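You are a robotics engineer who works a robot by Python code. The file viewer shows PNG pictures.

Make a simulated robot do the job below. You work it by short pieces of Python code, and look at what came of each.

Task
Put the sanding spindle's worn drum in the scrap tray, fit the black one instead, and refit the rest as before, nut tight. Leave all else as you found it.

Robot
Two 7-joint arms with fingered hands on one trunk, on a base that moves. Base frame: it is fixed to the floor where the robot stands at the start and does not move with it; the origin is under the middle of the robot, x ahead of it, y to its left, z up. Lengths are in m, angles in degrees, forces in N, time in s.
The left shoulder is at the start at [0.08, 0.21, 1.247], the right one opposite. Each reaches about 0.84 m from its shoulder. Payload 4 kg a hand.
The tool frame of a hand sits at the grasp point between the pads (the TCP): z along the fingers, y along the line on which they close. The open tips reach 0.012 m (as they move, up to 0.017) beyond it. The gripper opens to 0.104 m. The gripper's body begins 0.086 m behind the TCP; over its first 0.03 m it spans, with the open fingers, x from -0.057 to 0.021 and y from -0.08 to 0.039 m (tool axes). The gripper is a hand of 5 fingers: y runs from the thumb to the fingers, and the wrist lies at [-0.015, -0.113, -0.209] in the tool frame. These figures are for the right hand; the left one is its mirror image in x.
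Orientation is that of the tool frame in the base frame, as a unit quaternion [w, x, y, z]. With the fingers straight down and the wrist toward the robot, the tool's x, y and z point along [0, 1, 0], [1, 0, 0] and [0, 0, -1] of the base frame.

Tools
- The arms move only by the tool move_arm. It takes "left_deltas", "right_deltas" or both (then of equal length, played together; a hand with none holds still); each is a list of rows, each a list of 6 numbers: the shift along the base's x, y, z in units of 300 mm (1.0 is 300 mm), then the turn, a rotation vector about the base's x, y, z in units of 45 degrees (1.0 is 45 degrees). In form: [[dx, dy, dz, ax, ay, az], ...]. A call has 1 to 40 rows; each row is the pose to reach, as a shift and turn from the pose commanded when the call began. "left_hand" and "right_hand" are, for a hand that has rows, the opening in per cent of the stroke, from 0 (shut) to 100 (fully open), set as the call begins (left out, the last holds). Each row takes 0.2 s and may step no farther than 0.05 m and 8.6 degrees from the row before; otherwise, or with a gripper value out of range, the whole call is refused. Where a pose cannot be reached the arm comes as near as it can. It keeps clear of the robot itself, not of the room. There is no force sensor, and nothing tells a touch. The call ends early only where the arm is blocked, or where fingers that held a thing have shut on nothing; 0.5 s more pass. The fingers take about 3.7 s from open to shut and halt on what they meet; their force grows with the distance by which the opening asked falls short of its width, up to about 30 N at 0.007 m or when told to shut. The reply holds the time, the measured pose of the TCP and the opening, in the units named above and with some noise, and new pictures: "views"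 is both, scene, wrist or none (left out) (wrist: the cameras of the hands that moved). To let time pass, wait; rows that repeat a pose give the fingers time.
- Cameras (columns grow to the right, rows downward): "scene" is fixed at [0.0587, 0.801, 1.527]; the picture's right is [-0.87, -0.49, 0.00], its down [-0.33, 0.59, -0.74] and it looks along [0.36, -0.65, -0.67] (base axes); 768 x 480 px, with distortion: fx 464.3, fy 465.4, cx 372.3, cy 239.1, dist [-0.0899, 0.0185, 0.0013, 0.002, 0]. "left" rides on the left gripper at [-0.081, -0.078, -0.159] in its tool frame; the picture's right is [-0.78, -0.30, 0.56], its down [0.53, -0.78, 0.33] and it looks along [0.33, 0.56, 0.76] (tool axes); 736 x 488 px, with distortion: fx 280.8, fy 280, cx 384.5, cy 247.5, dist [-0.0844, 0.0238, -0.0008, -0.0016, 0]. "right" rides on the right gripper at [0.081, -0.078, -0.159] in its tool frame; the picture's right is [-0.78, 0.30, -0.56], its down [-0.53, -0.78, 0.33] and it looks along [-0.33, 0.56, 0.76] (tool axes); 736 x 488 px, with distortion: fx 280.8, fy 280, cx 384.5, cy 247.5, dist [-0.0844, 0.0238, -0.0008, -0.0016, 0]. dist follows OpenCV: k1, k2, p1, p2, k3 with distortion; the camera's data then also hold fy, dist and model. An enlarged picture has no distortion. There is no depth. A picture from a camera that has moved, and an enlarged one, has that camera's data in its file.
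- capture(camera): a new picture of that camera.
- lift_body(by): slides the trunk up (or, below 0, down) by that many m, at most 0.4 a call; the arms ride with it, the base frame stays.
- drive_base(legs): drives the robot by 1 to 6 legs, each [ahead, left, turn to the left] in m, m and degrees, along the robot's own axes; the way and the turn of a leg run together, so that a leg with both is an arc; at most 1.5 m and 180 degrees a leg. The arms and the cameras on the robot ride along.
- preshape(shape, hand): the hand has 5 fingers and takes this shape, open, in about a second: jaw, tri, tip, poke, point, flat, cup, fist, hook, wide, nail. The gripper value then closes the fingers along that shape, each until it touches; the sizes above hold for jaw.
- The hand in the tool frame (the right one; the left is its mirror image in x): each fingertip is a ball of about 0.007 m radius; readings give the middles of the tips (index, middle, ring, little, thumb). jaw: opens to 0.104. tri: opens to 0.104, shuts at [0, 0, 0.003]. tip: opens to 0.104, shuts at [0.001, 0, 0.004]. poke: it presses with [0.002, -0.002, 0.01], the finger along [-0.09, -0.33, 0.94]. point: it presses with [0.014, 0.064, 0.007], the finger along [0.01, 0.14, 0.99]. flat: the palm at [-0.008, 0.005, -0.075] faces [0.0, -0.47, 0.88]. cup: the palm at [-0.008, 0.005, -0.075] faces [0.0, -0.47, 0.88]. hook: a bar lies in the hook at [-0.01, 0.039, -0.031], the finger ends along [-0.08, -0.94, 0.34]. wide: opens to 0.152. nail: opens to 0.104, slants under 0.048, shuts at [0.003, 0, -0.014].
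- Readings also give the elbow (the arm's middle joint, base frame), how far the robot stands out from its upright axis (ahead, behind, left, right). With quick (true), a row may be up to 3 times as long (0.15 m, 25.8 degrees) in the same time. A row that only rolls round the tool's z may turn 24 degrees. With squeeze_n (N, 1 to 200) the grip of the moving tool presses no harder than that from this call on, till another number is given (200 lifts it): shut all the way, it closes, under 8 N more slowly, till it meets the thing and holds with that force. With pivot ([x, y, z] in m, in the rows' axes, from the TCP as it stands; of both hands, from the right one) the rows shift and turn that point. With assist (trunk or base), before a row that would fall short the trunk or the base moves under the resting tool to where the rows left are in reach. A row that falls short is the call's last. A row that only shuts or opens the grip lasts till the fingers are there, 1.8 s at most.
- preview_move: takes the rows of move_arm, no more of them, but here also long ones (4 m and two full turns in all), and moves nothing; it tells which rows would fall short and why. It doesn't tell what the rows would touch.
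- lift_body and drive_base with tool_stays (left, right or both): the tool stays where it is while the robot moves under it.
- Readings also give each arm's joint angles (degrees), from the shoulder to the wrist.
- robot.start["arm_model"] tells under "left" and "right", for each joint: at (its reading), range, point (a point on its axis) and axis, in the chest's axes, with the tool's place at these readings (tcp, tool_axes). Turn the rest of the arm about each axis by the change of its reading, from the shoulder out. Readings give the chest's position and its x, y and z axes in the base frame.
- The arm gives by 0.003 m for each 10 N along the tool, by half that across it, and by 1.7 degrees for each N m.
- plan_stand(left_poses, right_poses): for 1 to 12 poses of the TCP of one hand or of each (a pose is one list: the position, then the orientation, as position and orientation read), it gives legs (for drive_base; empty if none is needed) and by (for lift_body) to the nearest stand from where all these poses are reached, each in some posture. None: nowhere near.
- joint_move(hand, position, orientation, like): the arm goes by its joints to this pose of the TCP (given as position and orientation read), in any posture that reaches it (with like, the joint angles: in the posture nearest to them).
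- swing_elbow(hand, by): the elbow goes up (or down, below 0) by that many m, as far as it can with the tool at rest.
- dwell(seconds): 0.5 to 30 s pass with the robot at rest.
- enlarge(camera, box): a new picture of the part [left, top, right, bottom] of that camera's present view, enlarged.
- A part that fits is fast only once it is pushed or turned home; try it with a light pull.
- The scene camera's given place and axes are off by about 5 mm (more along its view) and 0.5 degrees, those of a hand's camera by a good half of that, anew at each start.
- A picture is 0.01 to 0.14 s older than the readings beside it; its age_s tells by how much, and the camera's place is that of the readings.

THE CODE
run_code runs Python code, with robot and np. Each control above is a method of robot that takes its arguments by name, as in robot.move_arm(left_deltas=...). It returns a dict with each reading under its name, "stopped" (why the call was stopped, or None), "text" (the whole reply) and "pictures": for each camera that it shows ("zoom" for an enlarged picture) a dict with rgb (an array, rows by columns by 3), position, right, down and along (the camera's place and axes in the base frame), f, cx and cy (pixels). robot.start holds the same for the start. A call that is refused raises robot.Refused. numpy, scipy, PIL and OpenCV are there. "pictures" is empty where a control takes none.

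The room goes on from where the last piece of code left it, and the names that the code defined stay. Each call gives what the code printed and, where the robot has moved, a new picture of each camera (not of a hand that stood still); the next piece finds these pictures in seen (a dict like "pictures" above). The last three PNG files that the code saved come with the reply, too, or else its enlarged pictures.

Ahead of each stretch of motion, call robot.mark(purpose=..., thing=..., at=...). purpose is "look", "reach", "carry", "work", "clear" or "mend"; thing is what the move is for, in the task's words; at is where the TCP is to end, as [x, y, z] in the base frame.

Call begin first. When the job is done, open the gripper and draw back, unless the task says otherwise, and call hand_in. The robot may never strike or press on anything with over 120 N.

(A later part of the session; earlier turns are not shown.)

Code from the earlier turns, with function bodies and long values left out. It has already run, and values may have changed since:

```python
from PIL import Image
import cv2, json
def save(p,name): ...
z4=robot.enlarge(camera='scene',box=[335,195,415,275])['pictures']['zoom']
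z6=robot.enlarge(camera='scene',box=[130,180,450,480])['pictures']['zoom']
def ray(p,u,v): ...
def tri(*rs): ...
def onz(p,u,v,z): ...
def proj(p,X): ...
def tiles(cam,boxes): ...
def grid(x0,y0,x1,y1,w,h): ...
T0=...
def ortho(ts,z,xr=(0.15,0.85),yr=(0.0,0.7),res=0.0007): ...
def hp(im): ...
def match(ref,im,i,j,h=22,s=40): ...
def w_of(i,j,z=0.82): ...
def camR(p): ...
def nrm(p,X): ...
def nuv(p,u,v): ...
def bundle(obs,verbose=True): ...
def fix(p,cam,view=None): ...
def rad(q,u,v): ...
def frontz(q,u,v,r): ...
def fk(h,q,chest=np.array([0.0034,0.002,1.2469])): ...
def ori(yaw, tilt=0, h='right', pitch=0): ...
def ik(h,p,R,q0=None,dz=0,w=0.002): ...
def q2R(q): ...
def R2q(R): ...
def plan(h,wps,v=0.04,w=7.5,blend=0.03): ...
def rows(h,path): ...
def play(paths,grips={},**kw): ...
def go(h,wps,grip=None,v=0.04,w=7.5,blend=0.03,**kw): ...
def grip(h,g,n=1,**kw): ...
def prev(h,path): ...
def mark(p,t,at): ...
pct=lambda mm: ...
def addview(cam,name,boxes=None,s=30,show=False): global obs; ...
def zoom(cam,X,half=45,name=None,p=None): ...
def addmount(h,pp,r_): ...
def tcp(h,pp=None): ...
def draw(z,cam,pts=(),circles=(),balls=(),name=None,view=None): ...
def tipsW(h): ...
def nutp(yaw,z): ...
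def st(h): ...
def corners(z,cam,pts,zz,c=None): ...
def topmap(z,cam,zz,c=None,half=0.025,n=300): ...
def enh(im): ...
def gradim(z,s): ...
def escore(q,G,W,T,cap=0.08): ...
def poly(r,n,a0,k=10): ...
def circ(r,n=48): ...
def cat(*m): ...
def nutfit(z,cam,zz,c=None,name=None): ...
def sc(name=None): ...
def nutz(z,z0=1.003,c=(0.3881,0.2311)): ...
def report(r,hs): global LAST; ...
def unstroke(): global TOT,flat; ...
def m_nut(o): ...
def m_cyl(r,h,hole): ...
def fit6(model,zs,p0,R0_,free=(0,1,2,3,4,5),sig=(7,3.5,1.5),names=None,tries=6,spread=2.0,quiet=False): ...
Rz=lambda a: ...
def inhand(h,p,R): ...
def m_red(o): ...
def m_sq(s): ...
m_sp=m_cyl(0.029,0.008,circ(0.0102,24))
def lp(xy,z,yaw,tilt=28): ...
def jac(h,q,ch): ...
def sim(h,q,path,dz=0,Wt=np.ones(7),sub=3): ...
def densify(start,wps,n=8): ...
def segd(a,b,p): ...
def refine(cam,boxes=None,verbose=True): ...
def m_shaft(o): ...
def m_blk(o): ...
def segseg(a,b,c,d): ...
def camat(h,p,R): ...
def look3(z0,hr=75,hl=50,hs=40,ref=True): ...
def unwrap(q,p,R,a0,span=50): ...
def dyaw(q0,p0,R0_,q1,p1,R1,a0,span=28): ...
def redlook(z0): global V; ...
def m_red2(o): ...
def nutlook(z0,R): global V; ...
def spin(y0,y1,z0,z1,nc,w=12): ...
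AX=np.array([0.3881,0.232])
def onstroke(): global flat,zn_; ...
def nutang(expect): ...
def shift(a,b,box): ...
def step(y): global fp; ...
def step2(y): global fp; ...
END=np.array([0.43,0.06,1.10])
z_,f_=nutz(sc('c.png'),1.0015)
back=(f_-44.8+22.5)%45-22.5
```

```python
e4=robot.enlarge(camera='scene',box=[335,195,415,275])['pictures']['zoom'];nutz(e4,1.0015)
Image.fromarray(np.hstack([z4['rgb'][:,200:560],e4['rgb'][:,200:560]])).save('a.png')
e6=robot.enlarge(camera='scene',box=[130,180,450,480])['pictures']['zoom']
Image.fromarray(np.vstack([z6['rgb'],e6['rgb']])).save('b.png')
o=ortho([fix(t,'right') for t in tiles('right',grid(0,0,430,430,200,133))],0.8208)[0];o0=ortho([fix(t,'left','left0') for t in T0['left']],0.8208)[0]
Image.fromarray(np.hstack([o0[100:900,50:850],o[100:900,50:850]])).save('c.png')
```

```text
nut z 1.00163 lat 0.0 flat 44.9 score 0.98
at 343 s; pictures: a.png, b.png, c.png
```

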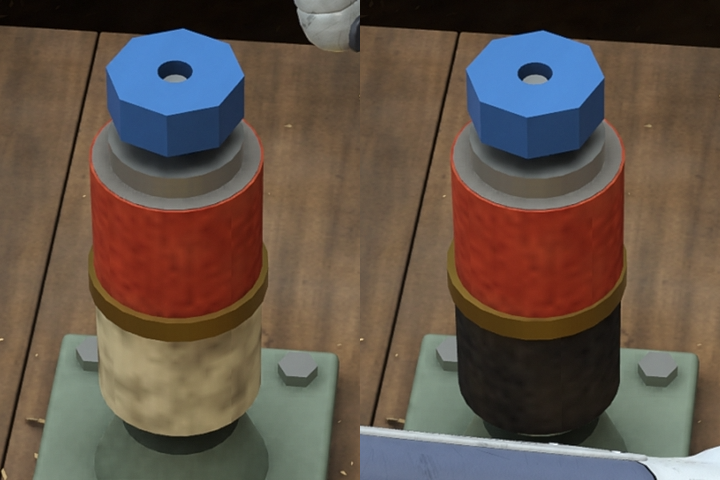

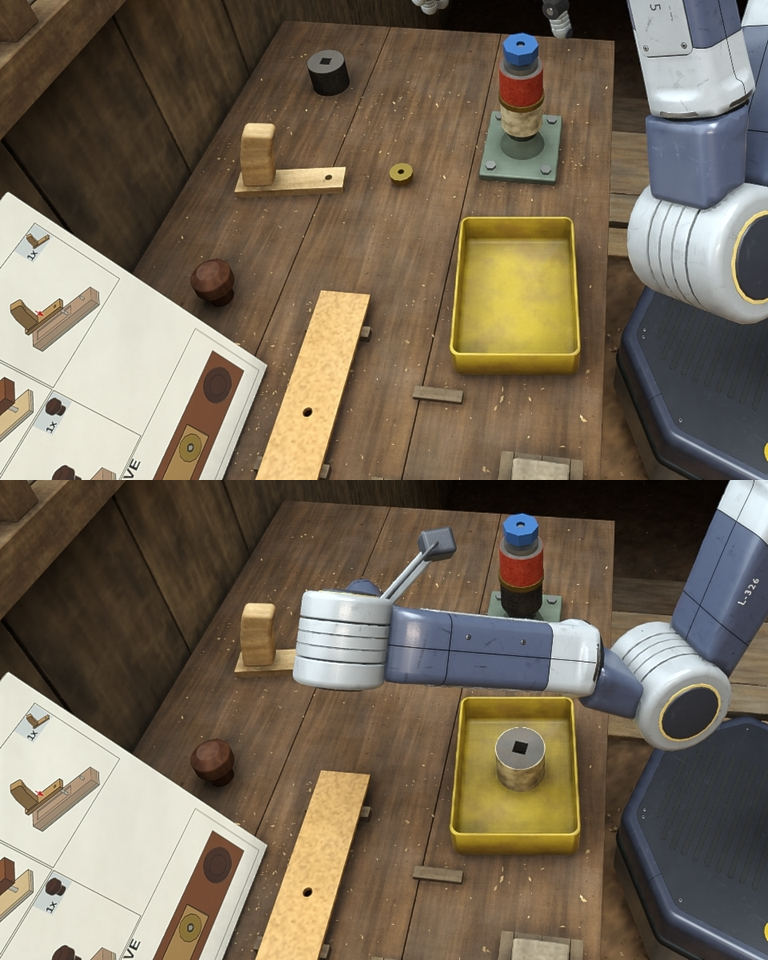

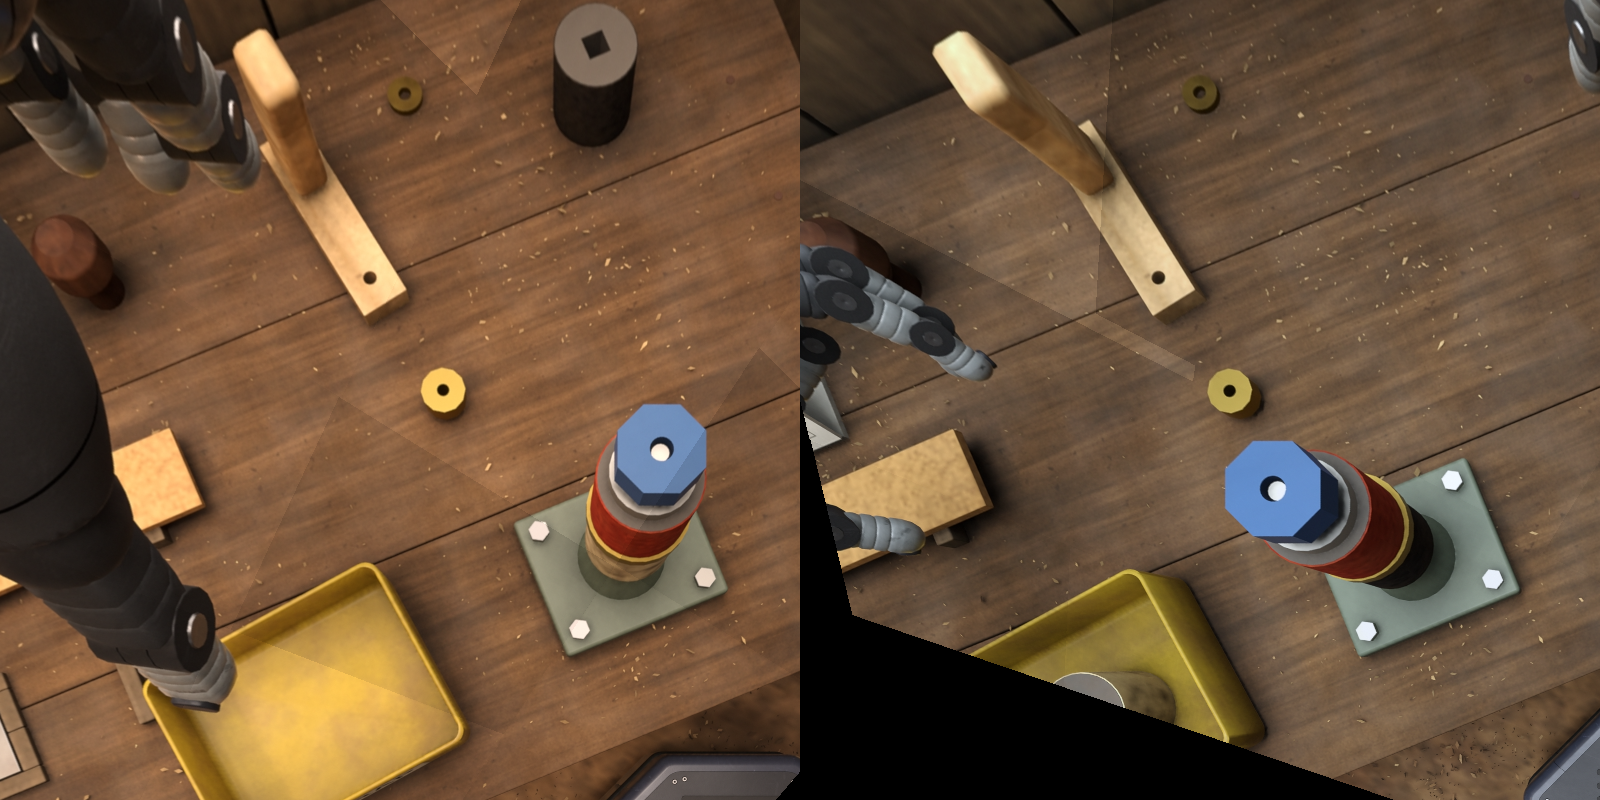

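```python
def br(im): return (255*(im/255.)**0.5).astype(np.uint8)
a=cv2.resize(np.hstack([z4['rgb'][330:470,280:480],br(e4['rgb'][330:470,280:480])]),None,fx=3,fy=3,interpolation=cv2.INTER_CUBIC);Image.fromarray(a).save('a.png')
V=look3(0.89,45,45,40)
Image.fromarray(br(V[1][0]['rgb'])).save('b.png');Image.fromarray(br(V[0][0]['rgb'])).save('c.png')
def m_low(o):
    W,T=m_cyl(0.0268,0.045,circ(0.001,4))(o);k=W[:,2]<-0.012;return W[k],T[k]
fit6(m_low,V,np.r_[AX,0.9172],np.eye(3),free=(0,1,2),tries=3,sig=(3,1.2),spread=.5)
fit6(m_sp,[(e4,'scene'),(V[1][0],None)],np.r_[AX,0.9255],np.eye(3),free=(0,1,2),tries=3,sig=(3,1.2),spread=.5);
```

```text
fit p [0.3883 0.2312 0.917 ] axis [0. 0. 1.] tilt 0.0 yaw 0.0 score [np.float64(0.96), np.float64(0.89), np.float64(0.88)]
fit p [0.3886 0.2307 0.9249] axis [0. 0. 1.] tilt 0.0 yaw 0.0 score [np.float64(0.63), np.float64(0.57)]
at 346 s; pictures: a.png, b.png, c.png
```

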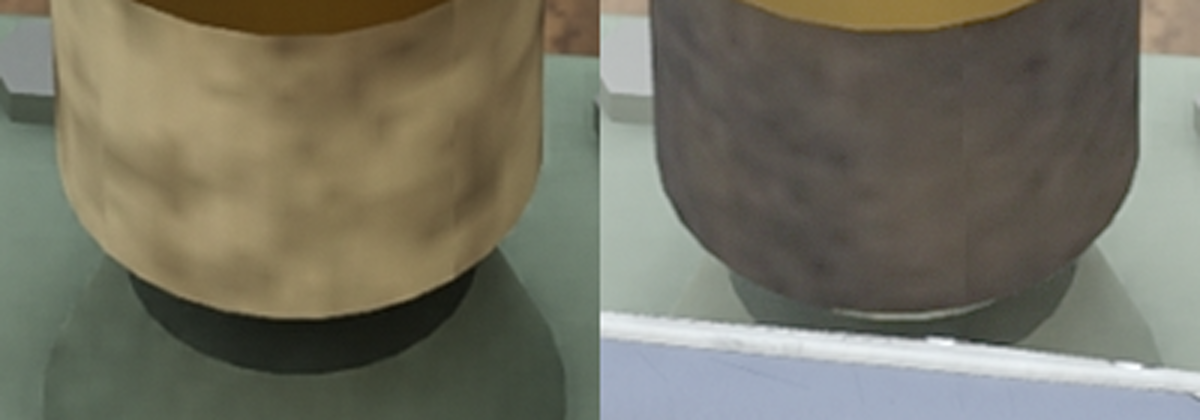

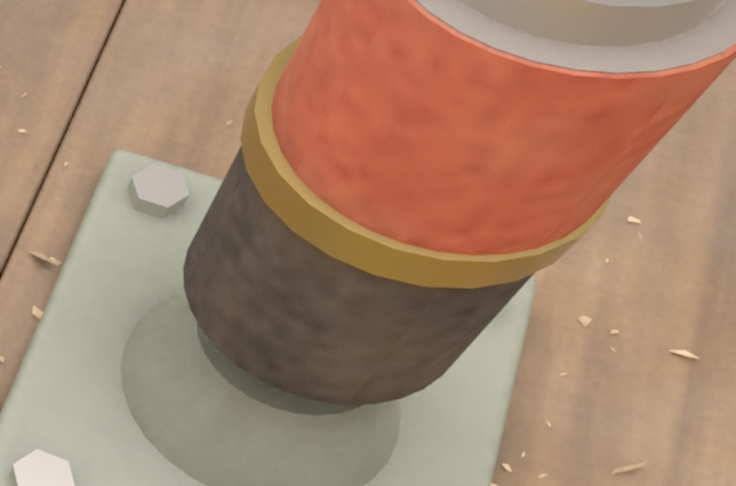

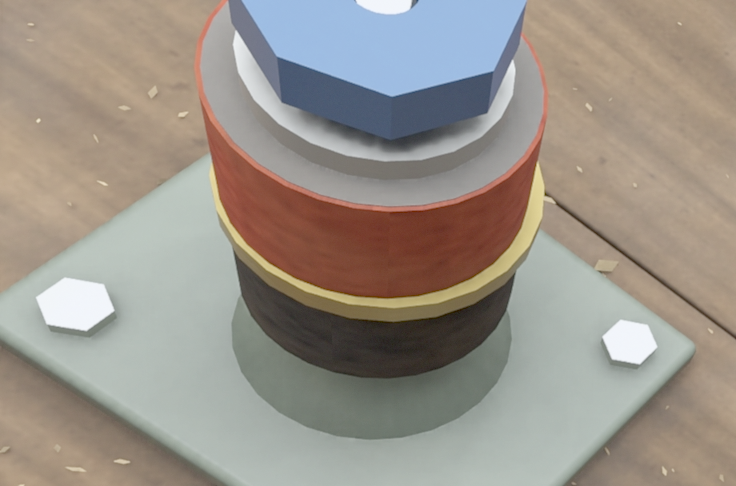

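Request:
hand_in()

```text
Handed in.
```

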